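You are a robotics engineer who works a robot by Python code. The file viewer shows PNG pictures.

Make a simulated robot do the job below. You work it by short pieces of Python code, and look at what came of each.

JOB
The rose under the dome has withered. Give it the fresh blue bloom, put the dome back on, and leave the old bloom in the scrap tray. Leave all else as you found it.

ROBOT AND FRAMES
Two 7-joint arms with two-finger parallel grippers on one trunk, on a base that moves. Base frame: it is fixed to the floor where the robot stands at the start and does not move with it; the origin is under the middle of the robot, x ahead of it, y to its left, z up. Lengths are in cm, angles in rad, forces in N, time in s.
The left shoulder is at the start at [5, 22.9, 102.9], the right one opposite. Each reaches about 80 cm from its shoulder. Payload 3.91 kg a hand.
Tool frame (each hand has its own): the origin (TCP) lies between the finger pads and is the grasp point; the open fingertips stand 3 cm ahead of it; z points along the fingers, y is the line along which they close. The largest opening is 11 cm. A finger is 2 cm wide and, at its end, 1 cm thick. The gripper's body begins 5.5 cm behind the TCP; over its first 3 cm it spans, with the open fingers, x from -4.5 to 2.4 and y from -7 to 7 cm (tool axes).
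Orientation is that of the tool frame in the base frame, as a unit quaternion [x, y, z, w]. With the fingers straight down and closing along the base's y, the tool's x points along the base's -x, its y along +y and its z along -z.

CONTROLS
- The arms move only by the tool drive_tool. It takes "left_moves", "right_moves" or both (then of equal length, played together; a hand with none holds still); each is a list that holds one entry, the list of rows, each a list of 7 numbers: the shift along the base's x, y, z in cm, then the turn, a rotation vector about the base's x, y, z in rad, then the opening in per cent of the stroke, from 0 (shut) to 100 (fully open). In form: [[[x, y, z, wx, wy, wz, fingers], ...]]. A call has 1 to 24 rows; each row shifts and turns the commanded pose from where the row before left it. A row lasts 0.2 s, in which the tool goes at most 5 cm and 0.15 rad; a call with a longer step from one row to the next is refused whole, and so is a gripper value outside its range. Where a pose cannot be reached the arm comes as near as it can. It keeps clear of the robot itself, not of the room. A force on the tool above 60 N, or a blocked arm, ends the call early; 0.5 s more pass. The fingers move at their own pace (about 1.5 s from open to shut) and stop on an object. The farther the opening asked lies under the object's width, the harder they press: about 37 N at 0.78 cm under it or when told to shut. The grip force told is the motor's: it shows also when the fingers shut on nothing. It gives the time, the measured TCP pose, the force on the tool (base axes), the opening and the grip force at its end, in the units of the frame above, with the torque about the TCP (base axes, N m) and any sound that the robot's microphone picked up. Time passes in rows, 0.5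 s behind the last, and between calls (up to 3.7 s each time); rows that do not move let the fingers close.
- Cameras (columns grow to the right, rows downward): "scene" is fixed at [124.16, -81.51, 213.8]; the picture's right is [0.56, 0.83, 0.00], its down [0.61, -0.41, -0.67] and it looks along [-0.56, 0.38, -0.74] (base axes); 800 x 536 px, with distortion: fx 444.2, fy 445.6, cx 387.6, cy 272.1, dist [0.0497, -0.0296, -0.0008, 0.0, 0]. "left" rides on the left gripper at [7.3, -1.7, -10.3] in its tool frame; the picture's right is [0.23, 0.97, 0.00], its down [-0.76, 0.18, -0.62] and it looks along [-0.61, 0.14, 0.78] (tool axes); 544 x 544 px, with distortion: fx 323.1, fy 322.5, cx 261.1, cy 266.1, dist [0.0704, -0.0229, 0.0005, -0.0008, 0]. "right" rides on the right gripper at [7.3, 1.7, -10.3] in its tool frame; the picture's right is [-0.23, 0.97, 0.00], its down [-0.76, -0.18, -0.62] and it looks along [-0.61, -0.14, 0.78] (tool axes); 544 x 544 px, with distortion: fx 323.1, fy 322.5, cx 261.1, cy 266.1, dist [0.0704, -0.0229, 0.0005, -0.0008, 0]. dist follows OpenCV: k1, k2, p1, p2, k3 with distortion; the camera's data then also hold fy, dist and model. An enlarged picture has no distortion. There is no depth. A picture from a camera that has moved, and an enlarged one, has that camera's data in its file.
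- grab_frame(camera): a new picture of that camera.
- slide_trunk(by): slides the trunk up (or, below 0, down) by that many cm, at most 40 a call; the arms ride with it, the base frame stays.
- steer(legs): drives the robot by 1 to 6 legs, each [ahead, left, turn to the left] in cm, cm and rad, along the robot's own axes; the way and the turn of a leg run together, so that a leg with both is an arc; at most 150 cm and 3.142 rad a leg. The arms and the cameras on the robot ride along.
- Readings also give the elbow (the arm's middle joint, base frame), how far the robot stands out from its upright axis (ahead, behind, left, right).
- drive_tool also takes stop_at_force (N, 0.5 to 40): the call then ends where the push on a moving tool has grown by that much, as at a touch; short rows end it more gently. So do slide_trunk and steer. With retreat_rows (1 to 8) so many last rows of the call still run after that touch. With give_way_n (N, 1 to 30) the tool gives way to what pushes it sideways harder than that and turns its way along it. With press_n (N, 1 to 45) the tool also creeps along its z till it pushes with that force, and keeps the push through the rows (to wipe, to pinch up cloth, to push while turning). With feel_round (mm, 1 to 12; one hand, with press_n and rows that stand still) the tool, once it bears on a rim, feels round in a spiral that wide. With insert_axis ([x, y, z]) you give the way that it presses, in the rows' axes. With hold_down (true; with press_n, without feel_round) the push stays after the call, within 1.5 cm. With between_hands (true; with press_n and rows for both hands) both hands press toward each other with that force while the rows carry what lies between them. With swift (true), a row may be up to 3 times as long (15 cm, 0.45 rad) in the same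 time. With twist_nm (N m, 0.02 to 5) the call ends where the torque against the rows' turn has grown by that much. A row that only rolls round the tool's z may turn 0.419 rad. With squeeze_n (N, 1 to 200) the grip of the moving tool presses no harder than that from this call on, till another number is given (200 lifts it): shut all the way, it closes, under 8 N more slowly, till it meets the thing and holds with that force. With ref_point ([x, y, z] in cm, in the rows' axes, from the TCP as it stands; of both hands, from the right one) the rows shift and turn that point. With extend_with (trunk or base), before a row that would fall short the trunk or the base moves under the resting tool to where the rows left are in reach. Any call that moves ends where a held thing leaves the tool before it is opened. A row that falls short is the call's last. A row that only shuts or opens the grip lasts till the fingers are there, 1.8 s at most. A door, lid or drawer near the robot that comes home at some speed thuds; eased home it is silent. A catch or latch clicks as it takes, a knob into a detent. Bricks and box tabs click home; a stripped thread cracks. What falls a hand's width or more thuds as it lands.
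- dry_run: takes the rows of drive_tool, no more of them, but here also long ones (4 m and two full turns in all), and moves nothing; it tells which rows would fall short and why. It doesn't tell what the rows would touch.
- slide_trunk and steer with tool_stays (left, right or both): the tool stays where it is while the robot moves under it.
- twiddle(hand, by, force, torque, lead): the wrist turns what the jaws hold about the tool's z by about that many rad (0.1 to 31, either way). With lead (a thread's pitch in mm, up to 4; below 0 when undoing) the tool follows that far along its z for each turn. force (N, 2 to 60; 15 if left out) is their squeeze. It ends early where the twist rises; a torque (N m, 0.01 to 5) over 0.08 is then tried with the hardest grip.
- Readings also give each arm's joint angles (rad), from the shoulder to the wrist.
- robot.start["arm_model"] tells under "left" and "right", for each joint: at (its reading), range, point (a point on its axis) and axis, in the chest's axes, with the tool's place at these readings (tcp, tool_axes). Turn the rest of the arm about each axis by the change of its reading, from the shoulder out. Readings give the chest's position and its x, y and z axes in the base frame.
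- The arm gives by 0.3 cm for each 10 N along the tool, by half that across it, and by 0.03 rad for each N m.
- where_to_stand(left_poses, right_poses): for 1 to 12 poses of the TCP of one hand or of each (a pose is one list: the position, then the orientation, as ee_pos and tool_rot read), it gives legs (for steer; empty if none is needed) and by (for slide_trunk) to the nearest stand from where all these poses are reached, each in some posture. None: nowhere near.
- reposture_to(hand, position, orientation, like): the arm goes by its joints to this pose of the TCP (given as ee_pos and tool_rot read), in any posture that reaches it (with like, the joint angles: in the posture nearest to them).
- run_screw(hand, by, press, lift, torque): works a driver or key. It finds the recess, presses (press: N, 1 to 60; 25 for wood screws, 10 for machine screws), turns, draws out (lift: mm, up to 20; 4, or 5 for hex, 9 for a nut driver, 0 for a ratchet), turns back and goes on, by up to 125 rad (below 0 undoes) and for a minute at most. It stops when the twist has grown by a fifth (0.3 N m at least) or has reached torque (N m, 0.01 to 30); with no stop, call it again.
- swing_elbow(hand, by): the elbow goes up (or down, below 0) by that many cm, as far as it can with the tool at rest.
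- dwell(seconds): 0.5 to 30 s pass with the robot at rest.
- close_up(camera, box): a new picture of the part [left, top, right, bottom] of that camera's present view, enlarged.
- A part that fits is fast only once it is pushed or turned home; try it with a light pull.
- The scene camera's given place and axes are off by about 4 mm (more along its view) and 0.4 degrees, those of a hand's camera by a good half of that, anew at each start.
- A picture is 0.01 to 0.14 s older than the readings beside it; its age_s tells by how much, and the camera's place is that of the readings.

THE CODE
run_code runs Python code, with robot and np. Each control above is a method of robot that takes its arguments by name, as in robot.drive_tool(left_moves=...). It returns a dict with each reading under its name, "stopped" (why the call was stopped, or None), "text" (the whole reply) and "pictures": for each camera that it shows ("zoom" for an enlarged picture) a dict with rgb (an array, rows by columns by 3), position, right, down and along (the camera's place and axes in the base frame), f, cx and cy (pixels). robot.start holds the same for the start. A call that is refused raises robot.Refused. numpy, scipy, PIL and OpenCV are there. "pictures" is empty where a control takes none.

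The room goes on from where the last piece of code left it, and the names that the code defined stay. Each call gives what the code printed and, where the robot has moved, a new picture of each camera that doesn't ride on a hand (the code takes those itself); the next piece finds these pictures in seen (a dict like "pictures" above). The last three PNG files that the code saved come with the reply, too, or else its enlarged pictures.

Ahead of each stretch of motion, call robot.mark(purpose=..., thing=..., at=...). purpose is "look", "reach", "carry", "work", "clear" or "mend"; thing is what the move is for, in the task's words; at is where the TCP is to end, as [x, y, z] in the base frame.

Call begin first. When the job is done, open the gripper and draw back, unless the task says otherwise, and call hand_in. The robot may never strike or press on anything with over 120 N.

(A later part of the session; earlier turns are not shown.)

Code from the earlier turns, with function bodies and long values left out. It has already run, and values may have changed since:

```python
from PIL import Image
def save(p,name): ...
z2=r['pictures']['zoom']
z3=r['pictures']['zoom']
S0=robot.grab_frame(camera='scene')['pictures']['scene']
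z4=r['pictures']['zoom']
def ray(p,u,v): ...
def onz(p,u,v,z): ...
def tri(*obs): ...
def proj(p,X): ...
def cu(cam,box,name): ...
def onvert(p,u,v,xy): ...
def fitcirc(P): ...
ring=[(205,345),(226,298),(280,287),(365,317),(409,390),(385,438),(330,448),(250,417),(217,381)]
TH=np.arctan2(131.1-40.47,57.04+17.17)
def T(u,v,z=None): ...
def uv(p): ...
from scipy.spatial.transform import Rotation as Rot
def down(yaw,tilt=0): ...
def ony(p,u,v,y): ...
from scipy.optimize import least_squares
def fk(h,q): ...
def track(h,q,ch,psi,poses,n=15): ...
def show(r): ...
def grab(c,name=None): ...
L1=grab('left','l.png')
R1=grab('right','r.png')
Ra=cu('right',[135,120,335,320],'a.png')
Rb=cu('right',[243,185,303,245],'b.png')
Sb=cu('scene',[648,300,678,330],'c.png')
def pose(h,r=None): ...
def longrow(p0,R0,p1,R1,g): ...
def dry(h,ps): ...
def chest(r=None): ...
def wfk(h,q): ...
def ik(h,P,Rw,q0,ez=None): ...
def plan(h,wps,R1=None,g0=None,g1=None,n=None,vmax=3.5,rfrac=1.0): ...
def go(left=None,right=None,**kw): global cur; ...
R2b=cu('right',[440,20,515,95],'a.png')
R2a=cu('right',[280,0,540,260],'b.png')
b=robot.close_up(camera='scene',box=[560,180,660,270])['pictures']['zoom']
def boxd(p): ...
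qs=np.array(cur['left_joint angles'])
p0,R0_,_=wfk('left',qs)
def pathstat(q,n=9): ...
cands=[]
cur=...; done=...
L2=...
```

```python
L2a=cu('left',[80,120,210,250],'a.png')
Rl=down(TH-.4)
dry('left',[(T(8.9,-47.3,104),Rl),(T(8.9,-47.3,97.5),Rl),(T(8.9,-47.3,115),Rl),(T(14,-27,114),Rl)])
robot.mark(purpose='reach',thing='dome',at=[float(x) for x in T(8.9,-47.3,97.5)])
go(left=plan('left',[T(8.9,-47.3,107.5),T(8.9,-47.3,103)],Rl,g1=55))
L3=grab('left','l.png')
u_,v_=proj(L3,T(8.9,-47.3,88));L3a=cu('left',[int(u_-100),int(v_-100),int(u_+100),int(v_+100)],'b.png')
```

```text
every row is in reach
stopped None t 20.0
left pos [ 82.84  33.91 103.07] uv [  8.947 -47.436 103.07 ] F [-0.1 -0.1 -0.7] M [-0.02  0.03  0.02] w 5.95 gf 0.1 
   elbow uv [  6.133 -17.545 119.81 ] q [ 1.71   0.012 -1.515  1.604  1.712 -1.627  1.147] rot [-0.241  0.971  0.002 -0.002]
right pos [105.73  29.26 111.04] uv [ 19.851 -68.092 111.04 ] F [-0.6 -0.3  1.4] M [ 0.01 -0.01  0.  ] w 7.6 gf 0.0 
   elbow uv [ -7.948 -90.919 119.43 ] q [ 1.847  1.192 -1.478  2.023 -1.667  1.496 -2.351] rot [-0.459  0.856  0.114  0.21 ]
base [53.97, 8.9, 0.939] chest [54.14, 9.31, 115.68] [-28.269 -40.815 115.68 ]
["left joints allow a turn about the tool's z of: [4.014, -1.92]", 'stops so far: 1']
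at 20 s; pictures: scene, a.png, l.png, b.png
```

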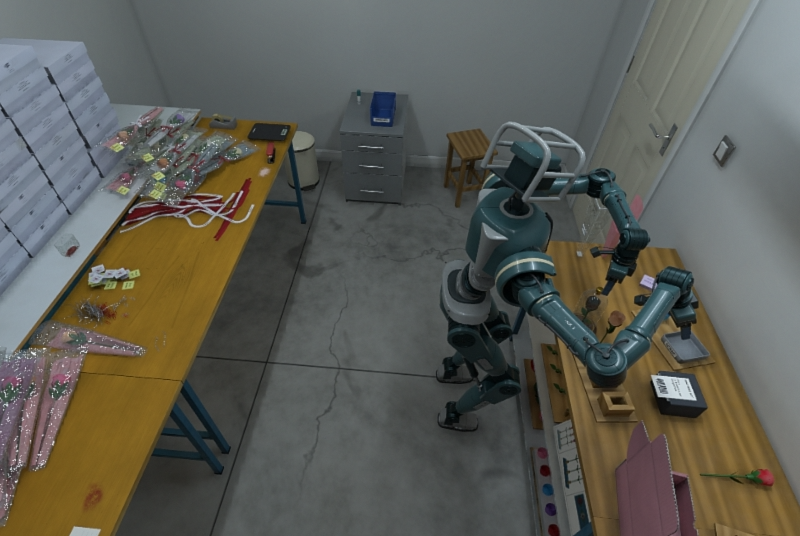

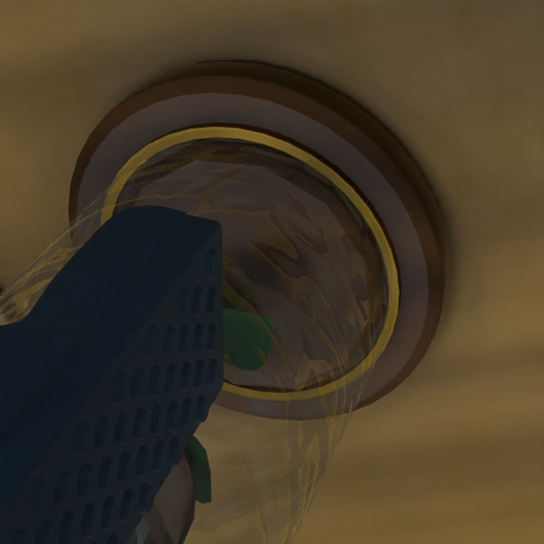

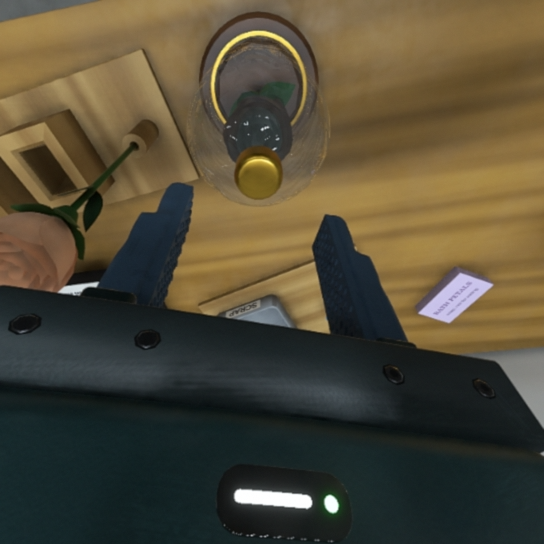

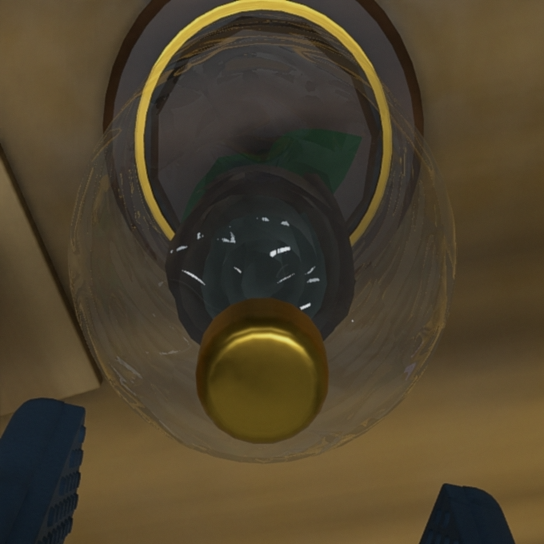

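```python
X,e=tri((L3a,262,386),(z4,464,74));print('knob top',X,uv(X),e)
print('knob dia',132/L3a['f']*((X-L3a['position'])@L3a['along']))
ring3=[(141,150),(153,85),(195,27),(262,4),(330,28),(373,85),(386,150),(376,212),(356,242),(170,238),(149,200)]
ring2=[(108,205),(135,162),(215,132),(300,155),(365,218),(393,295),(375,357),(320,391),(270,394),(228,387)]
for z in (75.7,76.2,76.7): print(z,fitcirc([onz(L3a,u,v,z) for u,v in ring3])[:2],fitcirc([onz(L2a,u,v,z) for u,v in ring2])[:2],fitcirc([onz(z4,u,v,z) for u,v in ring])[:2])
from PIL import ImageDraw
def overlay(p,pts,name,r=1.5):
    im=Image.fromarray(np.array(p['rgb']).astype(np.uint8));d=ImageDraw.Draw(im)
    for u,v in proj(p,np.array(pts)): d.ellipse([u-r,v-r,u+r,v+r],fill=(255,0,0))
    im.save(name)
def circ(c,r,n=36): 
    t=np.linspace(0,2*np.pi,n,endpoint=False);return [np.array(c)+r*np.array([np.cos(a),np.sin(a),0]) for a in t]
p,R=pose('left');w=cur['left_grip_width']/2
L3b=cu('left',[150,110,370,330],'a.png')
overlay(L3b,[p+R.apply([x,y,z]) for x in (-1,0,1) for y in (-w,w) for z in (3,2,1,0)]+circ(X,1.3),'a.png')
S3=cu('scene',[580,255,640,315],'b.png')
overlay(S3,[p+R.apply([x,y,z]) for x in (-1,0,1) for y in (-w,w) for z in (3,2,1,0)]+circ(X,1.3),'b.png')
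```

```text
knob top [82.704 33.599 96.876] [  8.62  -47.527  96.876] [0.12, 0.12]
knob dia 2.6035703380386286
75.7 (array([82.576, 33.508]), np.float64(4.763681822650941)) (array([84.034, 33.048]), np.float64(4.692806455832079)) (array([82.584, 34.391]), np.float64(4.4835868619370505))
76.2 (array([82.504, 33.446]), np.float64(4.700503018637409)) (array([83.729, 33.048]), np.float64(4.637906988636832)) (array([82.734, 33.971]), np.float64(4.467353745131526))
76.7 (array([82.433, 33.385]), np.float64(4.637324214622661)) (array([83.424, 33.048]), np.float64(4.583007521442114)) (array([82.885, 33.552]), np.float64(4.451120628324544))
at 20 s; pictures: a.png, b.png
```

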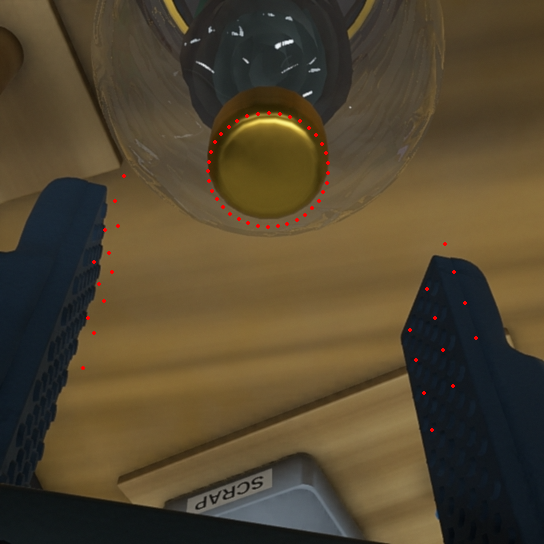

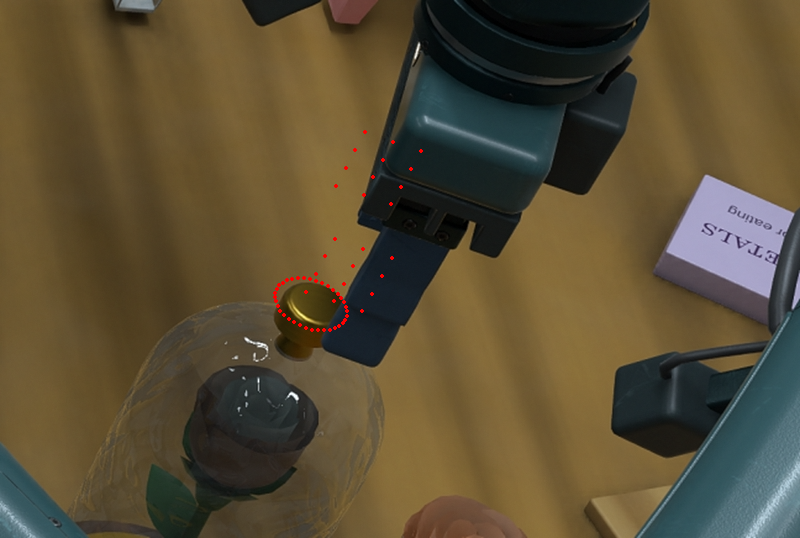

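```python
for n,o1,o2 in [('bb2',(R2a,459,162),(Ra,502,294)),('bb3',(R2a,86,303),(Ra,169,434)),('bb4',(R2a,21,126),(Ra,24,264)),
  ('t1',(R2a,252,111),(Ra,209,243)),('t2',(R2a,256,243),(Ra,293,373)),('t3',(R2a,107,298),(Ra,160,428)),('t4',(R2a,72,185),(Ra,62,312)),('blue top',(R2b,272,350),(Rb,272,305))]:
    X,e=tri(o1,o2);print(n,X,uv(X),e)
print('vase foot',tri((L1,229.5,158),(L2,441,182)))
print('soap',tri((L1,133,255),(L3,455,298)))
print('jig corner',tri((L2,53,155),(L3,142,49)))
L3c=cu('left',[190,0,330,140],'a.png')
L3d=cu('left',[218,130,298,210],'b.png')
R2f=cu('right',[120,120,420,420],'c.png')
p,R=pose('right');w=cur['right_grip_width']/2
overlay(R2f,[p+R.apply([x,y,z]) for x in (-1,0,1) for y in (-w,w) for z in (3,2,1,0)],'c.png')
```

```text
bb2 [93.804 70.098 77.112] [ 43.892 -32.992  77.112] [0.06, 0.06]
bb3 [117.772  60.538  76.975] [ 51.68  -57.594  76.975] [0.07, 0.07]
bb4 [111.836  45.709  76.872] [ 36.446 -62.396  76.872] [0.13, 0.13]
t1 [101.556  53.047  79.926] [ 35.611 -49.793  79.926] [0.03, 0.03]
t2 [105.551  62.499  80.   ] [ 45.455 -46.896  80.   ] [0.21, 0.21]
t3 [115.167  58.625  79.871] [ 48.549 -56.791  79.871] [0.2, 0.2]
t4 [111.093  48.872  80.077] [ 38.423 -59.816  80.077] [0.14, 0.14]
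blue top [95.891 60.774 81.579] [ 38.    -40.514  81.579] [0.09, 0.09]
vase foot (array([56.549, 63.929, 76.084]), [0.08, 0.08])
soap (array([84.288, 74.204, 77.383]), [0.06, 0.06])
jig corner (array([86.826, 22.985, 76.911]), [0.0, 0.0])
at 20 s; pictures: a.png, b.png, c.png
```

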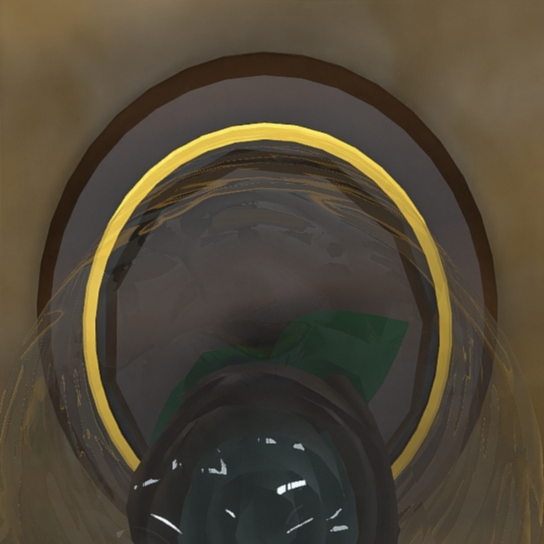

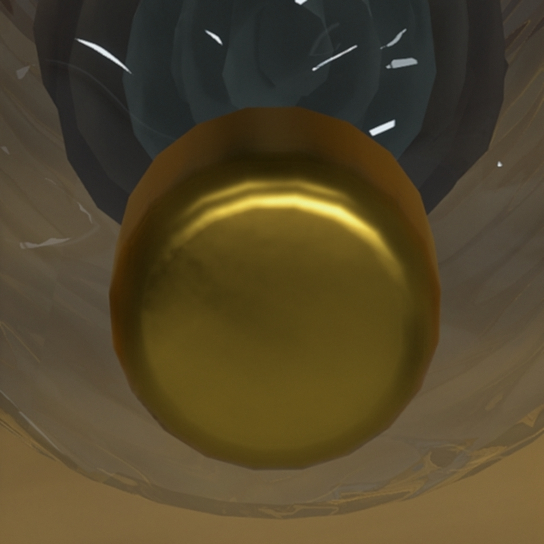

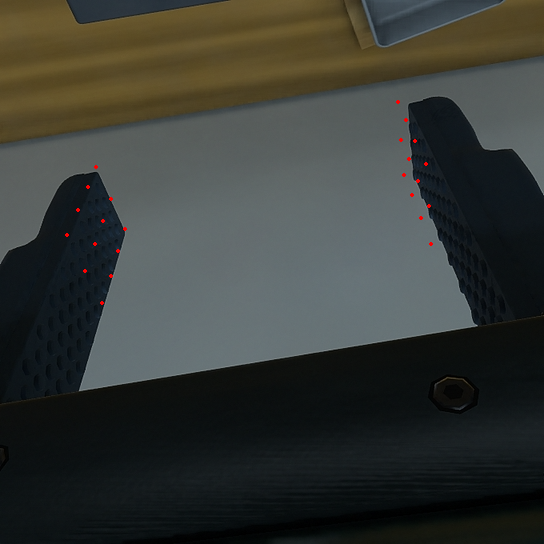

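```python
bv=dict(b)  # zoom of the sleeves
CAMT={'left':(np.array([7.3,-1.7,-10.3]),np.array([[0.23,0.97,0],[-0.76,0.18,-0.62],[-0.61,0.14,0.78]])),'right':None}
def axes(p): return np.array([p['right'],p['down'],p['along']],float)
def corr(p,d):
    A=axes(p);q=dict(p);q['position']=np.array(p['position'])+A.T@d[:3]
    A2=Rot.from_rotvec(A.T@d[3:]).apply(A);q['right'],q['down'],q['along']=A2;return q
S,Lc,Rc='scene','left','right'
OBS={'bb1':[(S,z3,171,113),(Rc,Ra,398,72)],
'bb2':[(S,z3,372,79),(Rc,Ra,502,294),(Rc,R2a,459,162)],
'bb3':[(S,z3,613,385),(Rc,Ra,169,434),(Rc,R2a,86,303)],
'bb4':[(S,z3,394,428),(Rc,Ra,24,264),(Rc,R2a,21,126),(Lc,L3,198,306)],
't1':[(S,z3,345,236),(Rc,Ra,209,243),(Rc,R2a,252,111)],
't3':[(S,z3,585,345),(Rc,Ra,160,428),(Rc,R2a,107,298)],
'blue':[(S,Sb,432,213),(Rc,Rb,272,305),(Rc,R2b,272,350)],
'jig1':[(S,z2,248,397),(Lc,L2,53,155),(Lc,L3,142,49)],
'jig2':[(S,z2,441,394),(Lc,L3a,101,385),(Rc,R1,122,68)],
'corner':[(S,S0,538,240),(Lc,L1,308,66)],
'v1':[(S,bv,339,171),(Lc,L1,163,224)],'v2':[(S,bv,431,176),(Lc,L1,157,267)],
'knob':[(S,z4,464,74),(Lc,L3d,275,328)]}
pl,Rl_=pose('left');wl=cur['left_grip_width']/2;pr,Rr_=pose('right');wr=cur['right_grip_width']/2
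KN=[(Lc,L3b,106,186,pl+Rl_.apply([.93,-wl-.05,2.93])),(Lc,L3b,434,256,pl+Rl_.apply([.93,wl+.05,2.93])),(Lc,L3b,401,338,pl+Rl_.apply([-.93,wl+.05,2.93])),
(Rc,R2f,97,172,pr+Rr_.apply([.93,-wr-.05,2.93])),(Rc,R2f,125,233,pr+Rr_.apply([-.93,-wr-.05,2.93])),(Rc,R2f,408,103,pr+Rr_.apply([.93,wr+.05,2.93])),
(S,S3,351,360,pl+Rl_.apply([0,-wl-.9,2.9]))]
names=list(OBS);X0=np.array([tri(*[o[1:] for o in OBS[n]])[0] for n in names])
CI={S:0,Lc:1,Rc:2}
RING=[(S,z4,u,v) for u,v in ring]+[(Lc,L3a,u,v) for u,v in ring3]+[(Lc,L2a,u,v) for u,v in ring2]
def res(x):
    D=x[:18].reshape(3,6);X=x[18:-2].reshape(-1,3);r=[]
    r+=list(D[0]/[.5,.5,.8,.008,.008,.008])+list(D[1]/[.25,.25,.25,.004,.004,.004])+list(D[2]/[.25,.25,.25,.004,.004,.004])
    for n,Xi in zip(names,X):
        for c,p,u,v in OBS[n]: r+=list((proj(corr(p,D[CI[c]]),Xi)-[u,v])/p['f']/(0.0008 if c==S else 0.004))
    for c,p,u,v,Xi in KN: r+=list((proj(corr(p,D[CI[c]]),Xi)-[u,v])/p['f']/(0.001 if c==S else 0.005))
    k=X[names.index('knob')]
    for c,p,u,v in RING: r.append((np.linalg.norm(onz(corr(p,D[CI[c]]),u,v,x[-2])[:2]-k[:2])-x[-1])/0.2)
    zz=np.array([X[names.index(n)][2] for n in ('bb1','bb2','bb3','bb4')]);r+=list((zz-zz.mean())/.05)
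    return np.array(r)
s=least_squares(res,np.r_[np.zeros(18),X0.ravel(),78,4.5],x_scale='jac')
D=s.x[:18].reshape(3,6);print(D,s.cost,len(s.fun),np.abs(s.fun).max())
PT=dict(zip(names,s.x[18:-2].reshape(-1,3)))
for n in names: print(n,PT[n],uv(PT[n]))
print('ring z,r',s.x[-2:])
def K(c,p): return corr(p,D[CI[c]])
k=PT['knob'];print('knob dia',330/L3d['f']*((k-K(Lc,L3d)['position'])@L3d['along']))
for n,u,v in [('stem bottom',310,359),('knob top',464,74),('knob bottom',456,95),('neck',444,114),('bloom top',417,165),('calyx',370,253),('bloom mid',405,195)]:
    print(n,onvert(K(S,z4),u,v,k[:2]))
```

```text
[[-0.186 -0.275  0.655  0.005 -0.001 -0.006]
 [ 0.226 -0.069 -0.056  0.003 -0.    -0.001]
 [-0.178  0.014  0.139  0.004  0.005  0.005]] 13.436092636223956 136 1.2847346926090621
bb1 [87.627 55.505 76.909] [ 28.688 -37.459  76.909]
bb2 [93.626 70.257 76.912] [ 43.902 -32.754  76.912]
bb3 [117.434  60.413  76.908] [ 51.369 -57.411  76.908]
bb4 [111.464  45.661  76.903] [ 36.173 -62.138  76.903]
t1 [101.338  53.024  80.091] [ 35.455 -49.639  80.091]
t3 [114.904  58.61   79.843] [ 48.371 -56.595  79.843]
blue [95.737 60.718 81.725] [ 37.86  -40.431  81.725]
jig1 [86.577 23.012 76.872] [  2.882 -57.232  76.872]
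jig2 [93.55  33.741 77.08 ] [ 15.602 -55.829  77.08 ]
corner [39.506 56.287 75.992] [-1.193  0.268 75.992]
v1 [ 58.197  58.305 105.716] [ 12.21  -12.914 105.716]
v2 [ 61.761  62.55  105.81 ] [ 17.751 -12.982 105.81 ]
knob [81.828 33.105 98.614] [  7.683 -47.163  98.614]
ring z,r [78.709  4.375]
knob dia 2.3281169301271962
stem bottom (array([81.802, 33.095, 79.136]), np.float64(0.027915023123499583))
knob top (array([81.772, 33.084, 98.683]), np.float64(0.060108585713008124))
knob bottom (array([81.878, 33.123, 97.437]), np.float64(0.05250870965585732))
neck (array([81.826, 33.104, 96.185]), np.float64(0.0023511766037837513))
bloom top (array([81.85 , 33.113, 92.875]), np.float64(0.022787830688670203))
calyx (array([81.879, 33.123, 86.898]), np.float64(0.05382579537051358))
bloom mid (array([81.988, 33.163, 90.977]), np.float64(0.16992991164501917))
at 20 s; pictures: none, as the robot has not moved
```

```python
DX=np.array([81.83,33.10])
robot.mark(purpose='reach',thing='dome',at=[81.83,33.1,99.75])
go(left=plan('left',[[*DX,99.75]],down(TH-.4),n=5),stop_at_force=5)
L4=K(Lc,cu('left',[150,20,400,270],'a.png'))
S4=K(S,cu('scene',[575,270,635,330],'b.png'))
```

```text
stopped None t 21.9
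left pos [81.83 33.21 99.55] uv [  7.765 -47.098  99.55 ] F [-0.1  0.4  0.8] M [0.01 0.   0.04] w 5.95 gf 0.1 
   elbow uv [  6.209 -16.991 118.74 ] q [ 1.655  0.028 -1.56   1.677  1.656 -1.578  1.196] rot [-0.241  0.971  0.002 -0.002]
right pos [105.72  29.27 111.03] uv [ 19.852 -68.078 111.03 ] F [-0.4 -0.6  0. ] M [ 0.   -0.02  0.01] w 7.6 gf 0.1 
   elbow uv [ -7.948 -90.919 119.43 ] q [ 1.847  1.192 -1.478  2.023 -1.667  1.496 -2.351] rot [-0.459  0.856  0.114  0.209]
base [53.97, 8.9, 0.939] chest [54.13, 9.32, 115.68] [-28.268 -40.801 115.68 ]
["left joints allow a turn about the tool's z of: [4.189, -1.745]", 'stops so far: 1']
at 22 s; pictures: scene, a.png, b.png
```

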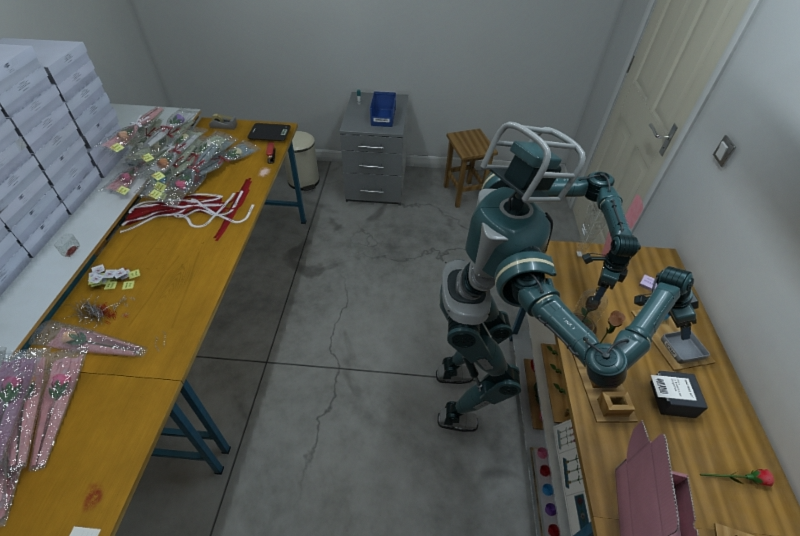

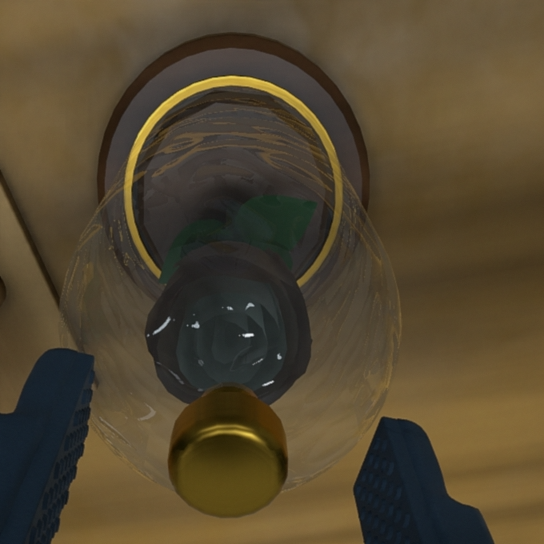

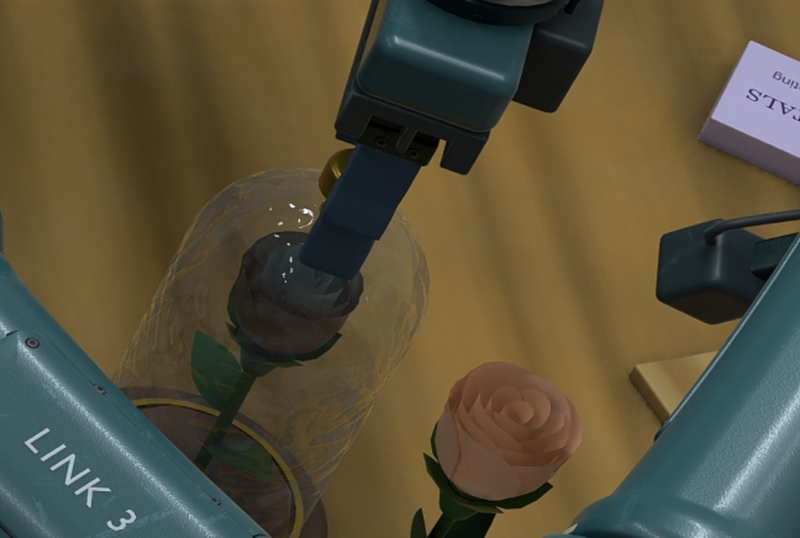

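```python
p,R=pose('left')
X=onz(L4,228,470,98.62);off=R.inv().apply(X-p);print(X,off, tri((L4,228,470),(K(Lc,L3d),275,328)))
assert np.abs(off[:2]).max()<0.25
robot.mark(purpose='reach',thing='dome',at=[float(x) for x in p])
go(left=[[0,0,0,0,0,0,0]],squeeze_n=30)
PG=pose('left')
L5=K(Lc,cu('left',[150,20,400,270],'a.png'))
if 2.0<cur['left_grip_width']<2.8 and np.linalg.norm(cur['left_contact_force'])<6:
    robot.mark(purpose='carry',thing='dome',at=[float(p[0]),float(p[1]),117.0])
    go(left=plan('left',[PG[0]+[0,0,17.5]],n=16))
    L6=K(Lc,cu('left',[150,0,400,250],'b.png'))
    S6=K(S,cu('scene',[555,245,655,345],'c.png'))
```

```text
[81.617 33.088 98.62 ] [ 0.242 -0.013  0.931] (array([81.989, 33.33 , 97.952]), [0.05, 0.05])
stopped None t 23.4
left pos [81.87 33.19 99.53] uv [  7.775 -47.142  99.53 ] F [-0.3  0.   0.1] M [-0.02  0.01  0.  ] w 2.28 gf 27.4 
   elbow uv [  6.662 -16.801 118.23 ] q [ 1.653  0.033 -1.559  1.681  1.653 -1.573  1.197] rot [-0.241  0.97  -0.001  0.001]
right pos [105.72  29.26 111.03] uv [ 19.844 -68.084 111.03 ] F [0.8 0.5 0.1] M [0.   0.03 0.  ] w 7.6 gf 0.0 
   elbow uv [ -7.948 -90.919 119.43 ] q [ 1.847  1.192 -1.478  2.023 -1.667  1.496 -2.351] rot [-0.459  0.856  0.114  0.209]
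base [53.97, 8.9, 0.939] chest [54.13, 9.31, 115.68] [-28.275 -40.808 115.68 ]
["left joints allow a turn about the tool's z of: [4.189, -1.745]", 'stops so far: 1']
stopped None t 26.9
left pos [ 81.94  33.26 117.15] uv [  7.874 -47.151 117.15 ] F [ 0.2 -0.3 -1.6] M [-0.01  0.02  0.01] w 2.28 gf 27.6 
   elbow uv [  3.228 -17.959 129.69 ] q [ 2.021  0.005 -1.415  1.464  2.009 -1.754  1.084] rot [-0.241  0.97  -0.001  0.002]
right pos [105.72  29.26 111.05] uv [ 19.844 -68.084 111.05 ] F [ 1.   0.  -0.7] M [-0.01  0.   -0.04] w 7.6 gf 0.0 
   elbow uv [ -7.988 -90.745 119.77 ] q [ 1.843  1.194 -1.482  2.026 -1.67   1.492 -2.349] rot [-0.459  0.856  0.114  0.209]
base [53.97, 8.9, 0.939] chest [54.07, 9.39, 115.96] [-28.251 -40.71  115.96 ]
["left joints allow a turn about the tool's z of: [4.014, -2.443]", 'stops so far: 1']
at 27 s; pictures: scene, a.png, b.png, c.png
```

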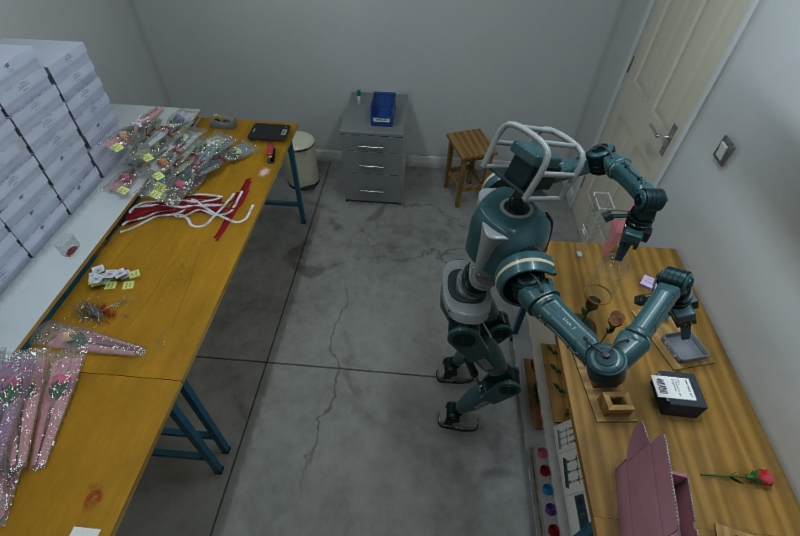

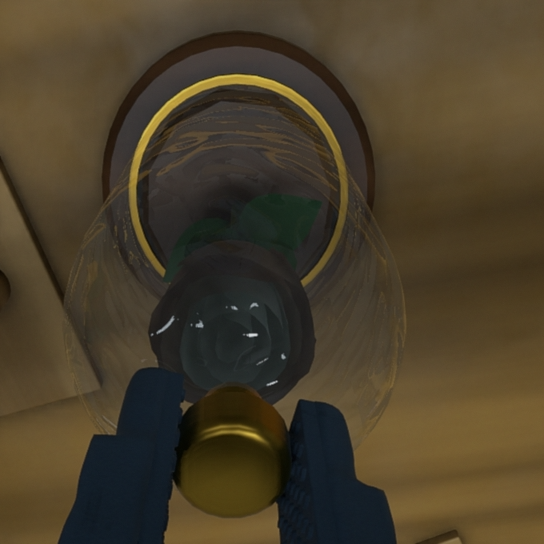

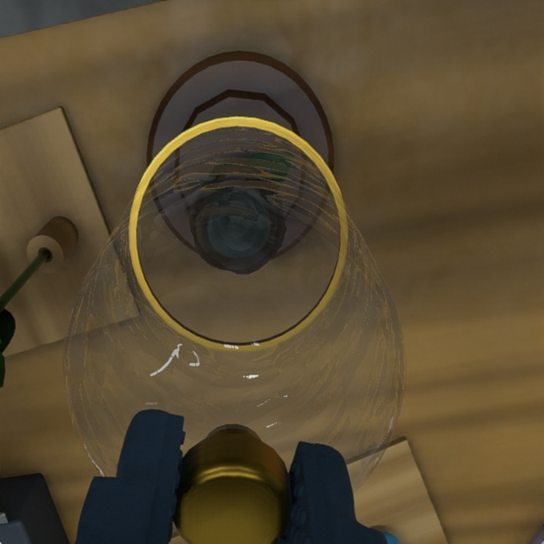

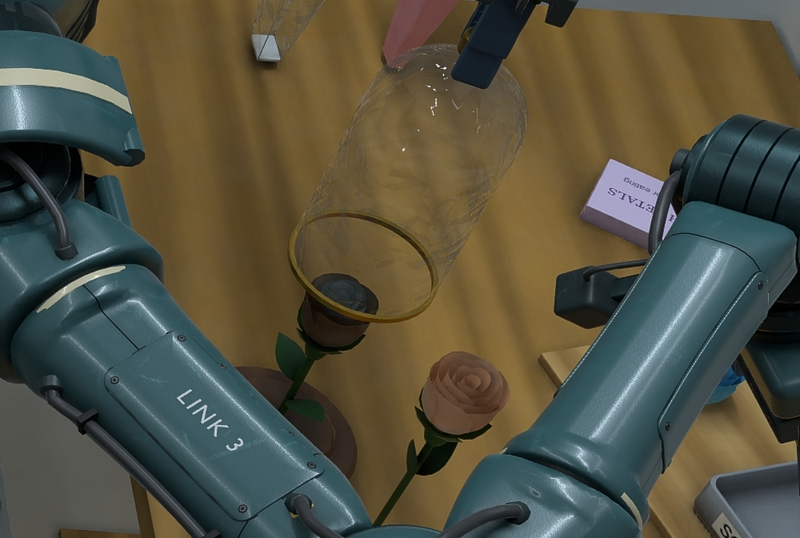

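```python
ch=np.array(cur['chest position']);psi=cur['robot x, y, heading'][2]
TL=.48
def tcp_for(g,R,d=1.5): return np.array(g)-d*R.apply([0,0,1])
Rs=down(TH+0.0,TL);Rt=down(TH+.35,TL);Rb_=down(TH+.55,TL)
gs=np.array([*DX,91.2])
seq=[(T(3,-47.2,108),Rs),(tcp_for(gs,Rs),Rs),(tcp_for(gs,Rs)+[0,0,7],Rs),(T(30,-50,97),Rt),(tcp_for(T(41.5,-53.1,81),Rt),Rt),(T(35,-46,90),Rb_),(tcp_for(T(37.9,-40.4,80),Rb_),Rb_),(T(28,-43,98),Rt),(tcp_for(gs,Rs)+[0,0,6],Rs),(tcp_for(gs,Rs),Rs)]
p,R=pose('right')
for ez in (119.8,128,134):
    q,_=ik('right',p,R,np.array(cur['right_joint angles']),ez);print(ez,q)
    for o in track('right',q,ch,psi,seq,4): print('  ',o[0],round(o[1],2),o[2],o[3])
```

```text
119.8 [ 1.856  1.199 -1.496  2.026 -1.664  1.488 -2.355]
   [ 1.955  0.514 -1.49   2.447 -1.589  1.68  -1.164] 0.01 [  4.555 -75.391 126.59 ] [ -5.769 -47.209 124.854]
   [ 1.635  0.499 -1.902  2.369 -2.195  1.512 -1.134] 0.0 [  6.768 -74.93  117.131] [ -1.787 -47.17  109.386]
   [ 1.779  0.531 -1.738  2.399 -1.944  1.566 -1.2  ] 0.0 [  5.904 -75.8   121.38 ] [ -1.788 -47.171 116.382]
   [ 1.667  0.604 -1.77   1.617 -1.845  1.072 -2.324] 0.01 [  5.355 -77.837 118.128] [ 21.748 -53.001 113.852]
   [ 1.34   0.328 -1.738  0.819 -1.708  0.78  -2.852] 0.01 [  7.495 -69.827 108.774] [ 32.592 -56.336  99.188]
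   [ 1.497  0.407 -1.752  1.241 -1.767  0.904 -2.708] 0.0 [  7.654 -72.159 113.439] [ 27.521 -50.578 106.854]
   [ 1.319  0.125 -1.754  0.807 -1.75   0.779 -2.848] 0.01 [  7.977 -63.582 107.875] [ 29.822 -45.341  98.187]
   [ 1.667  0.44  -1.734  1.607 -1.88   1.149 -2.174] 0.0 [  7.345 -73.15  118.424] [ 19.76  -46.004 114.853]
   [ 1.729  0.531 -1.736  2.399 -1.99   1.583 -1.2  ] 0.0 [  6.134 -75.802 120.019] [ -1.782 -47.172 115.384]
   [ 1.606  0.507 -1.876  2.369 -2.205  1.535 -1.151] 0.0 [  6.697 -75.156 116.36 ] [ -1.787 -47.171 109.384]
128 [ 2.544  1.095 -2.323  2.026 -1.483  1.184 -2.354]
   [ 2.562  0.416 -1.998  2.447 -1.395  1.116 -1.209] 0.01 [ -4.823 -73.25  139.846] [ -5.77  -47.208 124.856]
   [ 2.121  0.219 -2.322  2.369 -2.079  1.047 -0.83 ] 0.0 [  5.003 -67.155 130.798] [ -1.784 -47.172 109.388]
   [ 2.32   0.317 -2.203  2.399 -1.793  1.038 -1.034] 0.0 [  1.125 -70.179 135.512] [ -1.788 -47.172 116.381]
   [ 2.019  0.452 -2.288  1.618 -1.554  0.725 -2.266] 0.01 [  4.898 -74.053 127.148] [ 21.743 -53.001 113.849]
   [ 1.487  0.274 -2.139  0.819 -1.346  0.624 -2.862] 0.02 [  8.414 -68.413 112.36 ] [ 32.589 -56.335  99.188]
   [ 1.73   0.315 -2.177  1.241 -1.439  0.66  -2.697] 0.0 [  8.16  -69.731 119.587] [ 27.522 -50.578 106.854]
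   [ 1.46   0.07  -2.13   0.807 -1.39   0.624 -2.849] 0.01 [  8.7   -62.112 111.468] [ 29.821 -45.341  98.187]
   [ 2.02   0.296 -2.226  1.607 -1.568  0.783 -2.106] 0.0 [  6.007 -69.311 127.946] [ 19.761 -46.004 114.853]
   [ 2.249  0.333 -2.184  2.398 -1.846  1.088 -1.018] 0.0 [  2.358 -70.577 133.795] [ -1.78  -47.172 115.386]
   [ 2.076  0.258 -2.285  2.369 -2.086  1.1   -0.864] 0.0 [  5.488 -68.282 129.517] [ -1.785 -47.173 109.385]
134 [ 2.718  0.984 -2.566  2.024 -1.387  1.043 -2.374]
   [ 2.742  0.324 -2.142  2.447 -1.306  0.924 -1.259] 0.01 [ -8.956 -70.882 143.109] [ -5.77  -47.207 124.856]
   [ 2.246  0.091 -2.421  2.369 -2.073  0.887 -0.723] 0.0 [  3.15  -63.459 134.172] [ -1.783 -47.172 109.389]
   [ 2.472  0.195 -2.324  2.399 -1.753  0.846 -0.985] 0.0 [ -1.666 -66.775 139.174] [ -1.788 -47.173 116.38 ]
   [ 2.093  0.385 -2.412  1.618 -1.456  0.627 -2.276] 0.01 [  4.585 -72.297 129.247] [ 21.74  -53.    113.848]
   [ 1.516  0.254 -2.226  0.819 -1.253  0.59  -2.879] 0.02 [  8.572 -67.907 113.083] [ 32.588 -56.335  99.188]
   [ 1.777  0.281 -2.272  1.241 -1.345  0.602 -2.715] 0.0 [  8.16  -68.8   120.886] [ 27.522 -50.578 106.854]
   [ 1.488  0.05  -2.215  0.807 -1.295  0.588 -2.863] 0.01 [  8.775 -61.591 112.214] [ 29.821 -45.341  98.187]
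   [ 2.105  0.223 -2.357  1.607 -1.455  0.67  -2.116] 0.0 [  5.247 -67.323 130.3  ] [ 19.761 -46.004 114.853]
   [ 2.39   0.226 -2.297  2.398 -1.813  0.916 -0.965] 0.0 [  0.078 -67.592 137.373] [ -1.78  -47.172 115.387]
   [ 2.194  0.148 -2.38   2.369 -2.074  0.956 -0.771] 0.0 [  4.026 -65.111 132.801] [ -1.784 -47.173 109.386]
at 27 s; pictures: none, as the robot has not moved
```

```python
TL=.56
Rs=down(TH-.2,TL);Rt=down(TH+.15,TL)
pre=tcp_for(gs,Rs)-Rs.apply([0,0,2.0])+[0,0,5.5]
print(uv(pre))
robot.mark(purpose='reach',thing='old bloom',at=[float(x) for x in tcp_for(gs,Rs)])
cur=robot.swing_elbow(hand='right',by=7);show(cur)
seq=[(T(6,-50,110),Rs),(pre,Rs),(tcp_for(gs,Rs),Rs),(tcp_for(gs,Rs)+[0,0,7],Rs),(T(30,-50,97),Rt),(tcp_for(T(41.5,-53.1,81),Rt),Rt),(T(35,-46,90),Rt),(tcp_for(T(37.9,-40.4,80),Rt),Rt),(T(28,-43,98),Rt),(tcp_for(gs,Rs)+[0,0,6],Rs),(tcp_for(gs,Rs),Rs)]
dry('right',seq)
for o in track('right',cur['right_joint angles'],ch,psi,seq,4): print('  ',o[0],round(o[1],2),o[2],o[3])
```

```text
[  5.858 -46.798  99.665]
stopped None t 28.3
left pos [ 81.91  33.31 117.14] uv [  7.893 -47.096 117.14 ] F [-0.3  0.  -0.9] M [0.03 0.01 0.  ] w 2.28 gf 27.1 
   elbow uv [  3.586 -18.002 129.62 ] q [ 2.021  0.007 -1.417  1.464  2.011 -1.754  1.084] rot [-0.241  0.97  -0.001  0.001]
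right pos [105.7   29.29 111.06] uv [ 19.855 -68.05  111.06 ] F [-0.3 -0.1 -0.1] M [0.01 0.04 0.01] w 7.6 gf 0.0 
   elbow uv [-10.249 -89.908 126.4  ] q [ 2.452  1.122 -2.208  2.026 -1.518  1.234 -2.344] rot [-0.459  0.856  0.114  0.21 ]
base [53.97, 8.9, 0.939] chest [54.06, 9.4, 115.94] [-28.25  -40.696 115.94 ]
['stops so far: 1']
right hand would fall short: row 1, 2, 3, 4, 5, 6, 7, 8, 9, 10, 11 (row 1: the arm would meet the other arm; short by 7.6 cm and 0.105 rad; another posture of the arm reaches the last pose; with extend_with the robot looks for a place from which the rows are in reach)
   [ 2.516  0.495 -1.979  2.402 -1.443  1.305 -1.12 ] 0.01 [ -4.21  -75.469 138.322] [ -3.889 -48.004 126.1  ]
   [ 2.268  0.222 -2.117  2.401 -1.778  1.229 -0.752] 0.0 [  2.37  -67.159 134.815] [ -4.032 -44.799 115.766]
   [ 2.075  0.134 -2.276  2.343 -2.038  1.213 -0.606] 0.0 [  5.787 -64.434 129.773] [ -2.991 -45.011 108.571]
   [ 2.257  0.241 -2.138  2.38  -1.797  1.22  -0.784] 0.0 [  2.54  -67.725 134.468] [ -2.994 -45.01  115.567]
   [ 2.043  0.411 -2.325  1.678 -1.772  0.753 -1.847] 0.01 [  4.991 -72.897 127.947] [ 20.008 -51.505 113.093]
   [ 1.543  0.256 -2.272  0.936 -1.602  0.54  -2.325] 0.01 [  8.617 -68.009 113.825] [ 30.715 -54.72   98.369]
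   [ 1.797  0.227 -2.297  1.323 -1.761  0.689 -1.923] 0.0 [  8.304 -67.174 121.507] [ 25.023 -47.506 106.098]
   [ 1.517 -0.005 -2.284  0.898 -1.729  0.636 -2.019] 0.01 [  8.724 -59.957 112.979] [ 27.126 -42.026  97.369]
   [ 2.027  0.259 -2.234  1.653 -1.758  0.848 -1.731] 0.0 [  6.094 -68.199 128.244] [ 18.022 -44.506 114.096]
   [ 2.216  0.236 -2.145  2.379 -1.838  1.237 -0.762] 0.0 [  3.307 -67.547 133.447] [ -2.987 -45.011 114.571]
   [ 2.055  0.151 -2.261  2.343 -2.044  1.237 -0.619] 0.0 [  6.034 -64.917 129.213] [ -2.991 -45.011 108.571]
at 28 s; pictures: scene
```

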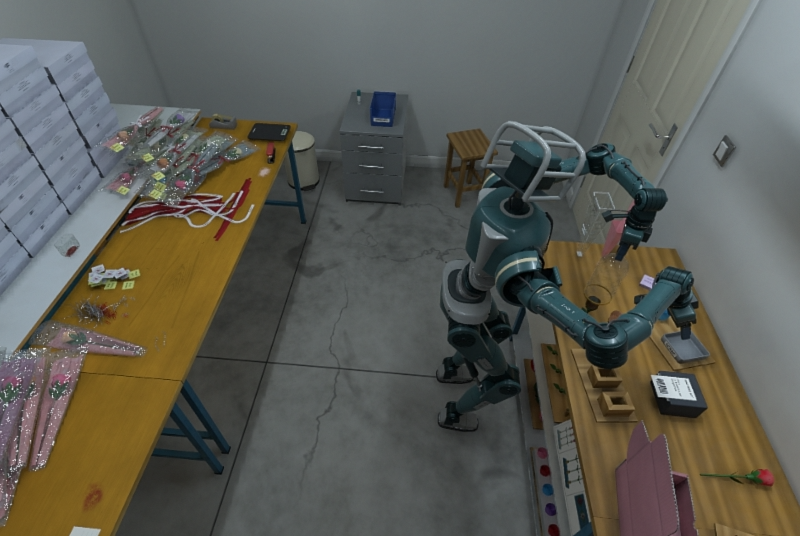

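```python
lr=plan('left',[T(10,-25,117)],n=12)
rr=plan('right',[T(6,-47.5,110),pre],Rs,n=18,g1=68)
lr=lr+[[0,0,0,0,0,0,0]]*11
rr=[[0,0,0,0,0,0,70]]*5+rr
t=robot.dry_run(left_moves=[lr],right_moves=[rr])['text'];print(t)
if 'every row' in t:
    robot.mark(purpose='reach',thing='old bloom',at=[float(x) for x in tcp_for(gs,Rs)])
    go(left=lr,right=rr)
    R3=K(Rc,grab('right','r.png'))
    u_,v_=proj(R3,gs);v0=max(0,int(v_-100));R3a=K(Rc,cu('right',[int(u_-100),v0,int(u_+100),v0+200],'a.png'))
    L7=K(Lc,grab('left','l.png'))
```

```text
every row is in reach
stopped stopped in row 9 (left hand): the held thing left the tool; the commanded pose is now the measured one t 30.7
left pos [ 68.93  45.86 117.03] uv [  9.38  -29.103 117.03 ] F [-0.6  0.7  1.4] M [ 0.04 -0.01 -0.04] w 0.0 gf 29.4 
   elbow uv [ -0.833  -2.013 128.   ] q [ 2.026  0.552 -1.461  1.801  2.039 -1.806  0.876] rot [-0.24   0.971  0.001  0.001]
right pos [101.89  29.74 110.81] uv [ 17.789 -64.817 110.81 ] F [-0.3  0.   0.1] M [-0.02 -0.01  0.  ] w 7.6 gf 0.1 
   elbow uv [ -9.356 -89.578 126.85 ] q [ 2.409  1.091 -2.126  2.124 -1.555  1.272 -2.168] rot [-0.444  0.862  0.113  0.215]
base [53.97, 8.89, 0.939] chest [54.11, 9.42, 115.82] [-28.203 -40.722 115.82 ]
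["left joints allow a turn about the tool's z of: [3.84, -2.793]", "right joints allow a turn about the tool's z of: [5.061, -0.698]", 'heard: thud', 'stops so far: 1', 'stopped in row 9 (left hand): the held thing left the tool; the commanded pose is now the measured one']
at 31 s; pictures: scene, r.png, a.png, l.png
```

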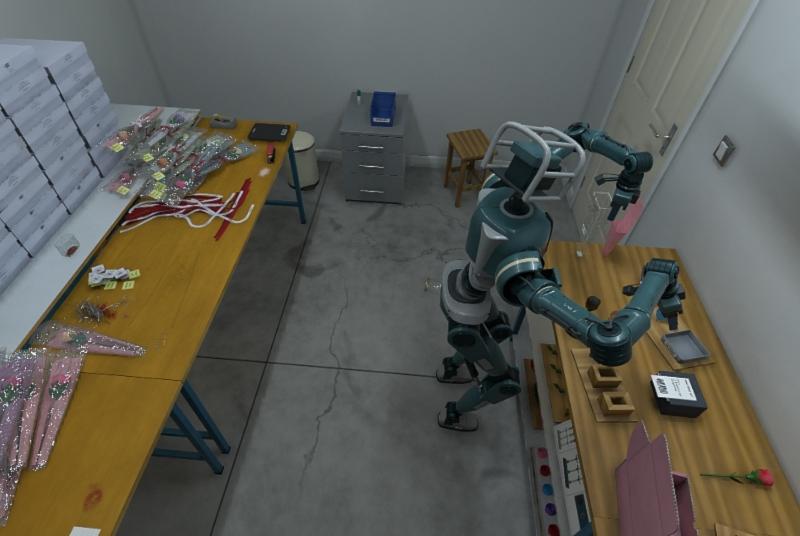

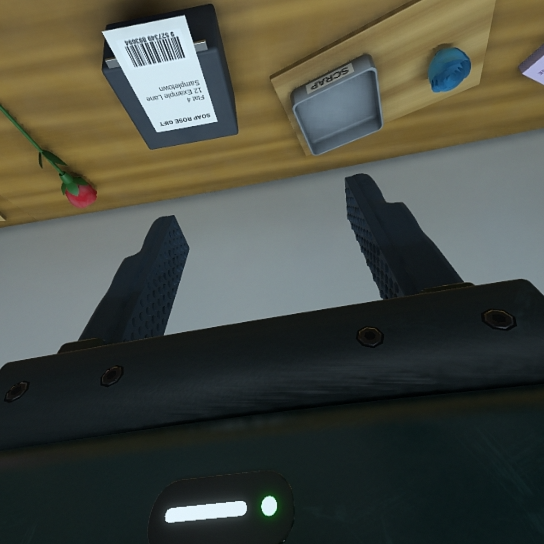

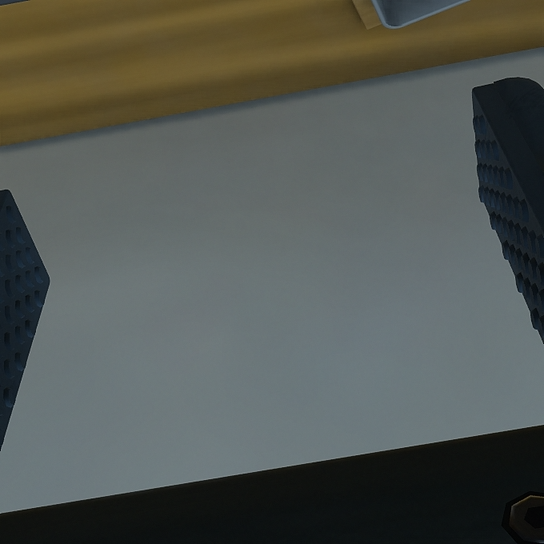

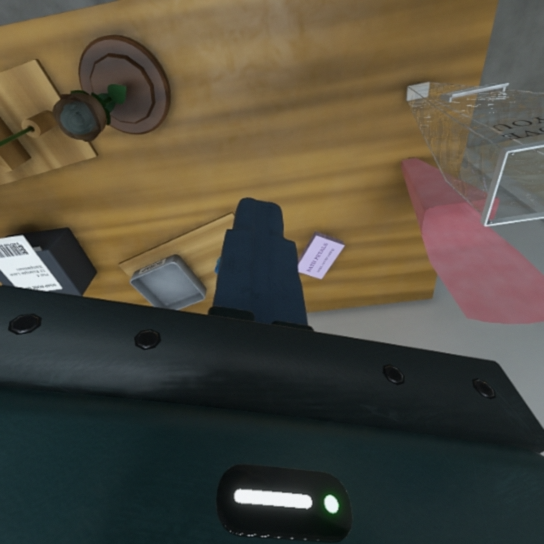

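```python
print(np.array(lr)[:12])
a=K(S,cu('scene',[405,260,465,310],'a.png'))
b=K(S,cu('scene',[380,220,560,440],'b.png'))
print(cur['text'])
```

```text
[[-0.31   0.308 -0.003  0.     0.     0.     0.   ]
 [-0.857  0.85  -0.008  0.     0.     0.     0.   ]
 [-1.295  1.284 -0.012  0.     0.     0.     0.   ]
 [-1.624  1.61  -0.014  0.     0.     0.     0.   ]
 [-1.843  1.827 -0.016  0.     0.     0.     0.   ]
 [-1.952  1.936 -0.017  0.     0.     0.     0.   ]
 [-1.952  1.936 -0.017  0.     0.     0.     0.   ]
 [-1.843  1.827 -0.016  0.     0.     0.     0.   ]
 [-1.624  1.61  -0.014  0.     0.     0.     0.   ]
 [-1.295  1.284 -0.012  0.     0.     0.     0.   ]
 [-0.857  0.85  -0.008  0.     0.     0.     0.   ]
 [-0.31   0.308 -0.003  0.     0.     0.     0.   ]]
clock: 30.7
left_ee_pos: [68.93, 45.86, 117.03]
left_tool_rot: [-0.24, 0.971, 0.001, 0.001]
left_contact_force: [-0.6, 0.7, 1.4]
left_torque: [0.04, -0.01, -0.04]
left_grip_width: 0.0
left_grip_force: 29.4
left_joint angles: [2.026, 0.552, -1.461, 1.801, 2.039, -1.806, 0.876]
left_elbow: [41.5, 55.12, 128.0]
right_ee_pos: [101.89, 29.74, 110.81]
right_tool_rot: [-0.444, 0.862, 0.113, 0.215]
right_contact_force: [-0.3, 0.0, 0.1]
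right_torque: [-0.02, -0.01, 0.0]
right_grip_width: 7.6
right_grip_force: 0.1
right_joint angles: [2.409, 1.091, -2.126, 2.124, -1.555, 1.272, -2.168]
right_elbow: [103.85, -6.95, 126.85]
left joints allow a turn about the tool's z of: [3.84, -2.793]
right joints allow a turn about the tool's z of: [5.061, -0.698]
trunk travel left (down, up): [-37.8, 12.5]
robot x, y, heading: [53.97, 8.89, 0.939]
stands out: [47.1, 29.5, 43.4, 56.6]
chest position: [54.11, 9.42, 115.82]
chest axes: [[0.5913, 0.8065, 0.0], [-0.8065, 0.5913, 0.0002], [0.0001, -0.0001, 1.0]]
heard: thud
stops so far: 1
stopped in row 9 (left hand): the held thing left the tool; the commanded pose is now the measured one
at 34 s; pictures: a.png, b.png
```

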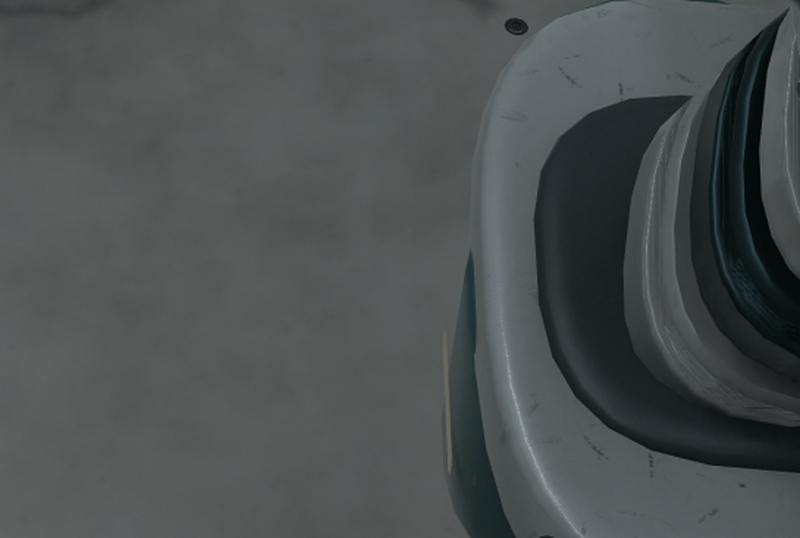

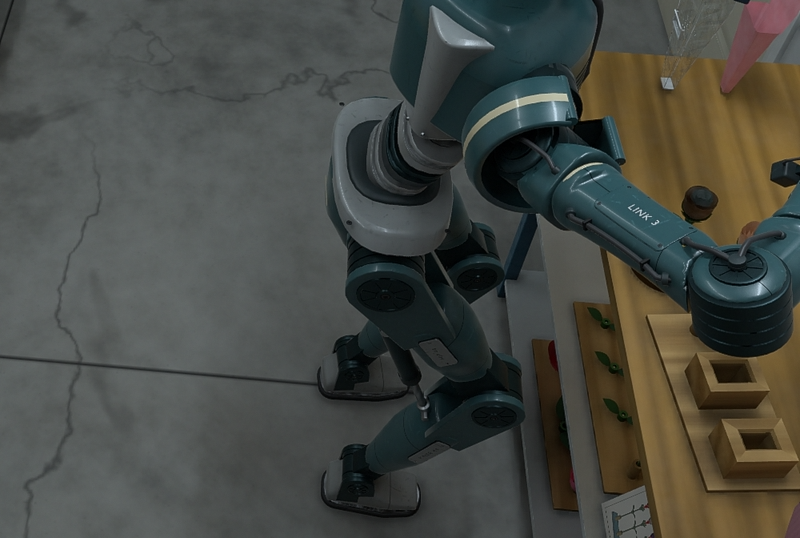

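```python
s1=grab('scene','a.png')
cur=robot.dwell(seconds=3);print([l for l in cur['text'].split('\n') if 'heard' in l or 'clock' in l])
b=K(S,cu('scene',[250,130,520,320],'b.png'))
```

```text
['clock: 36.8']
at 37 s; pictures: scene, a.png, b.png
```

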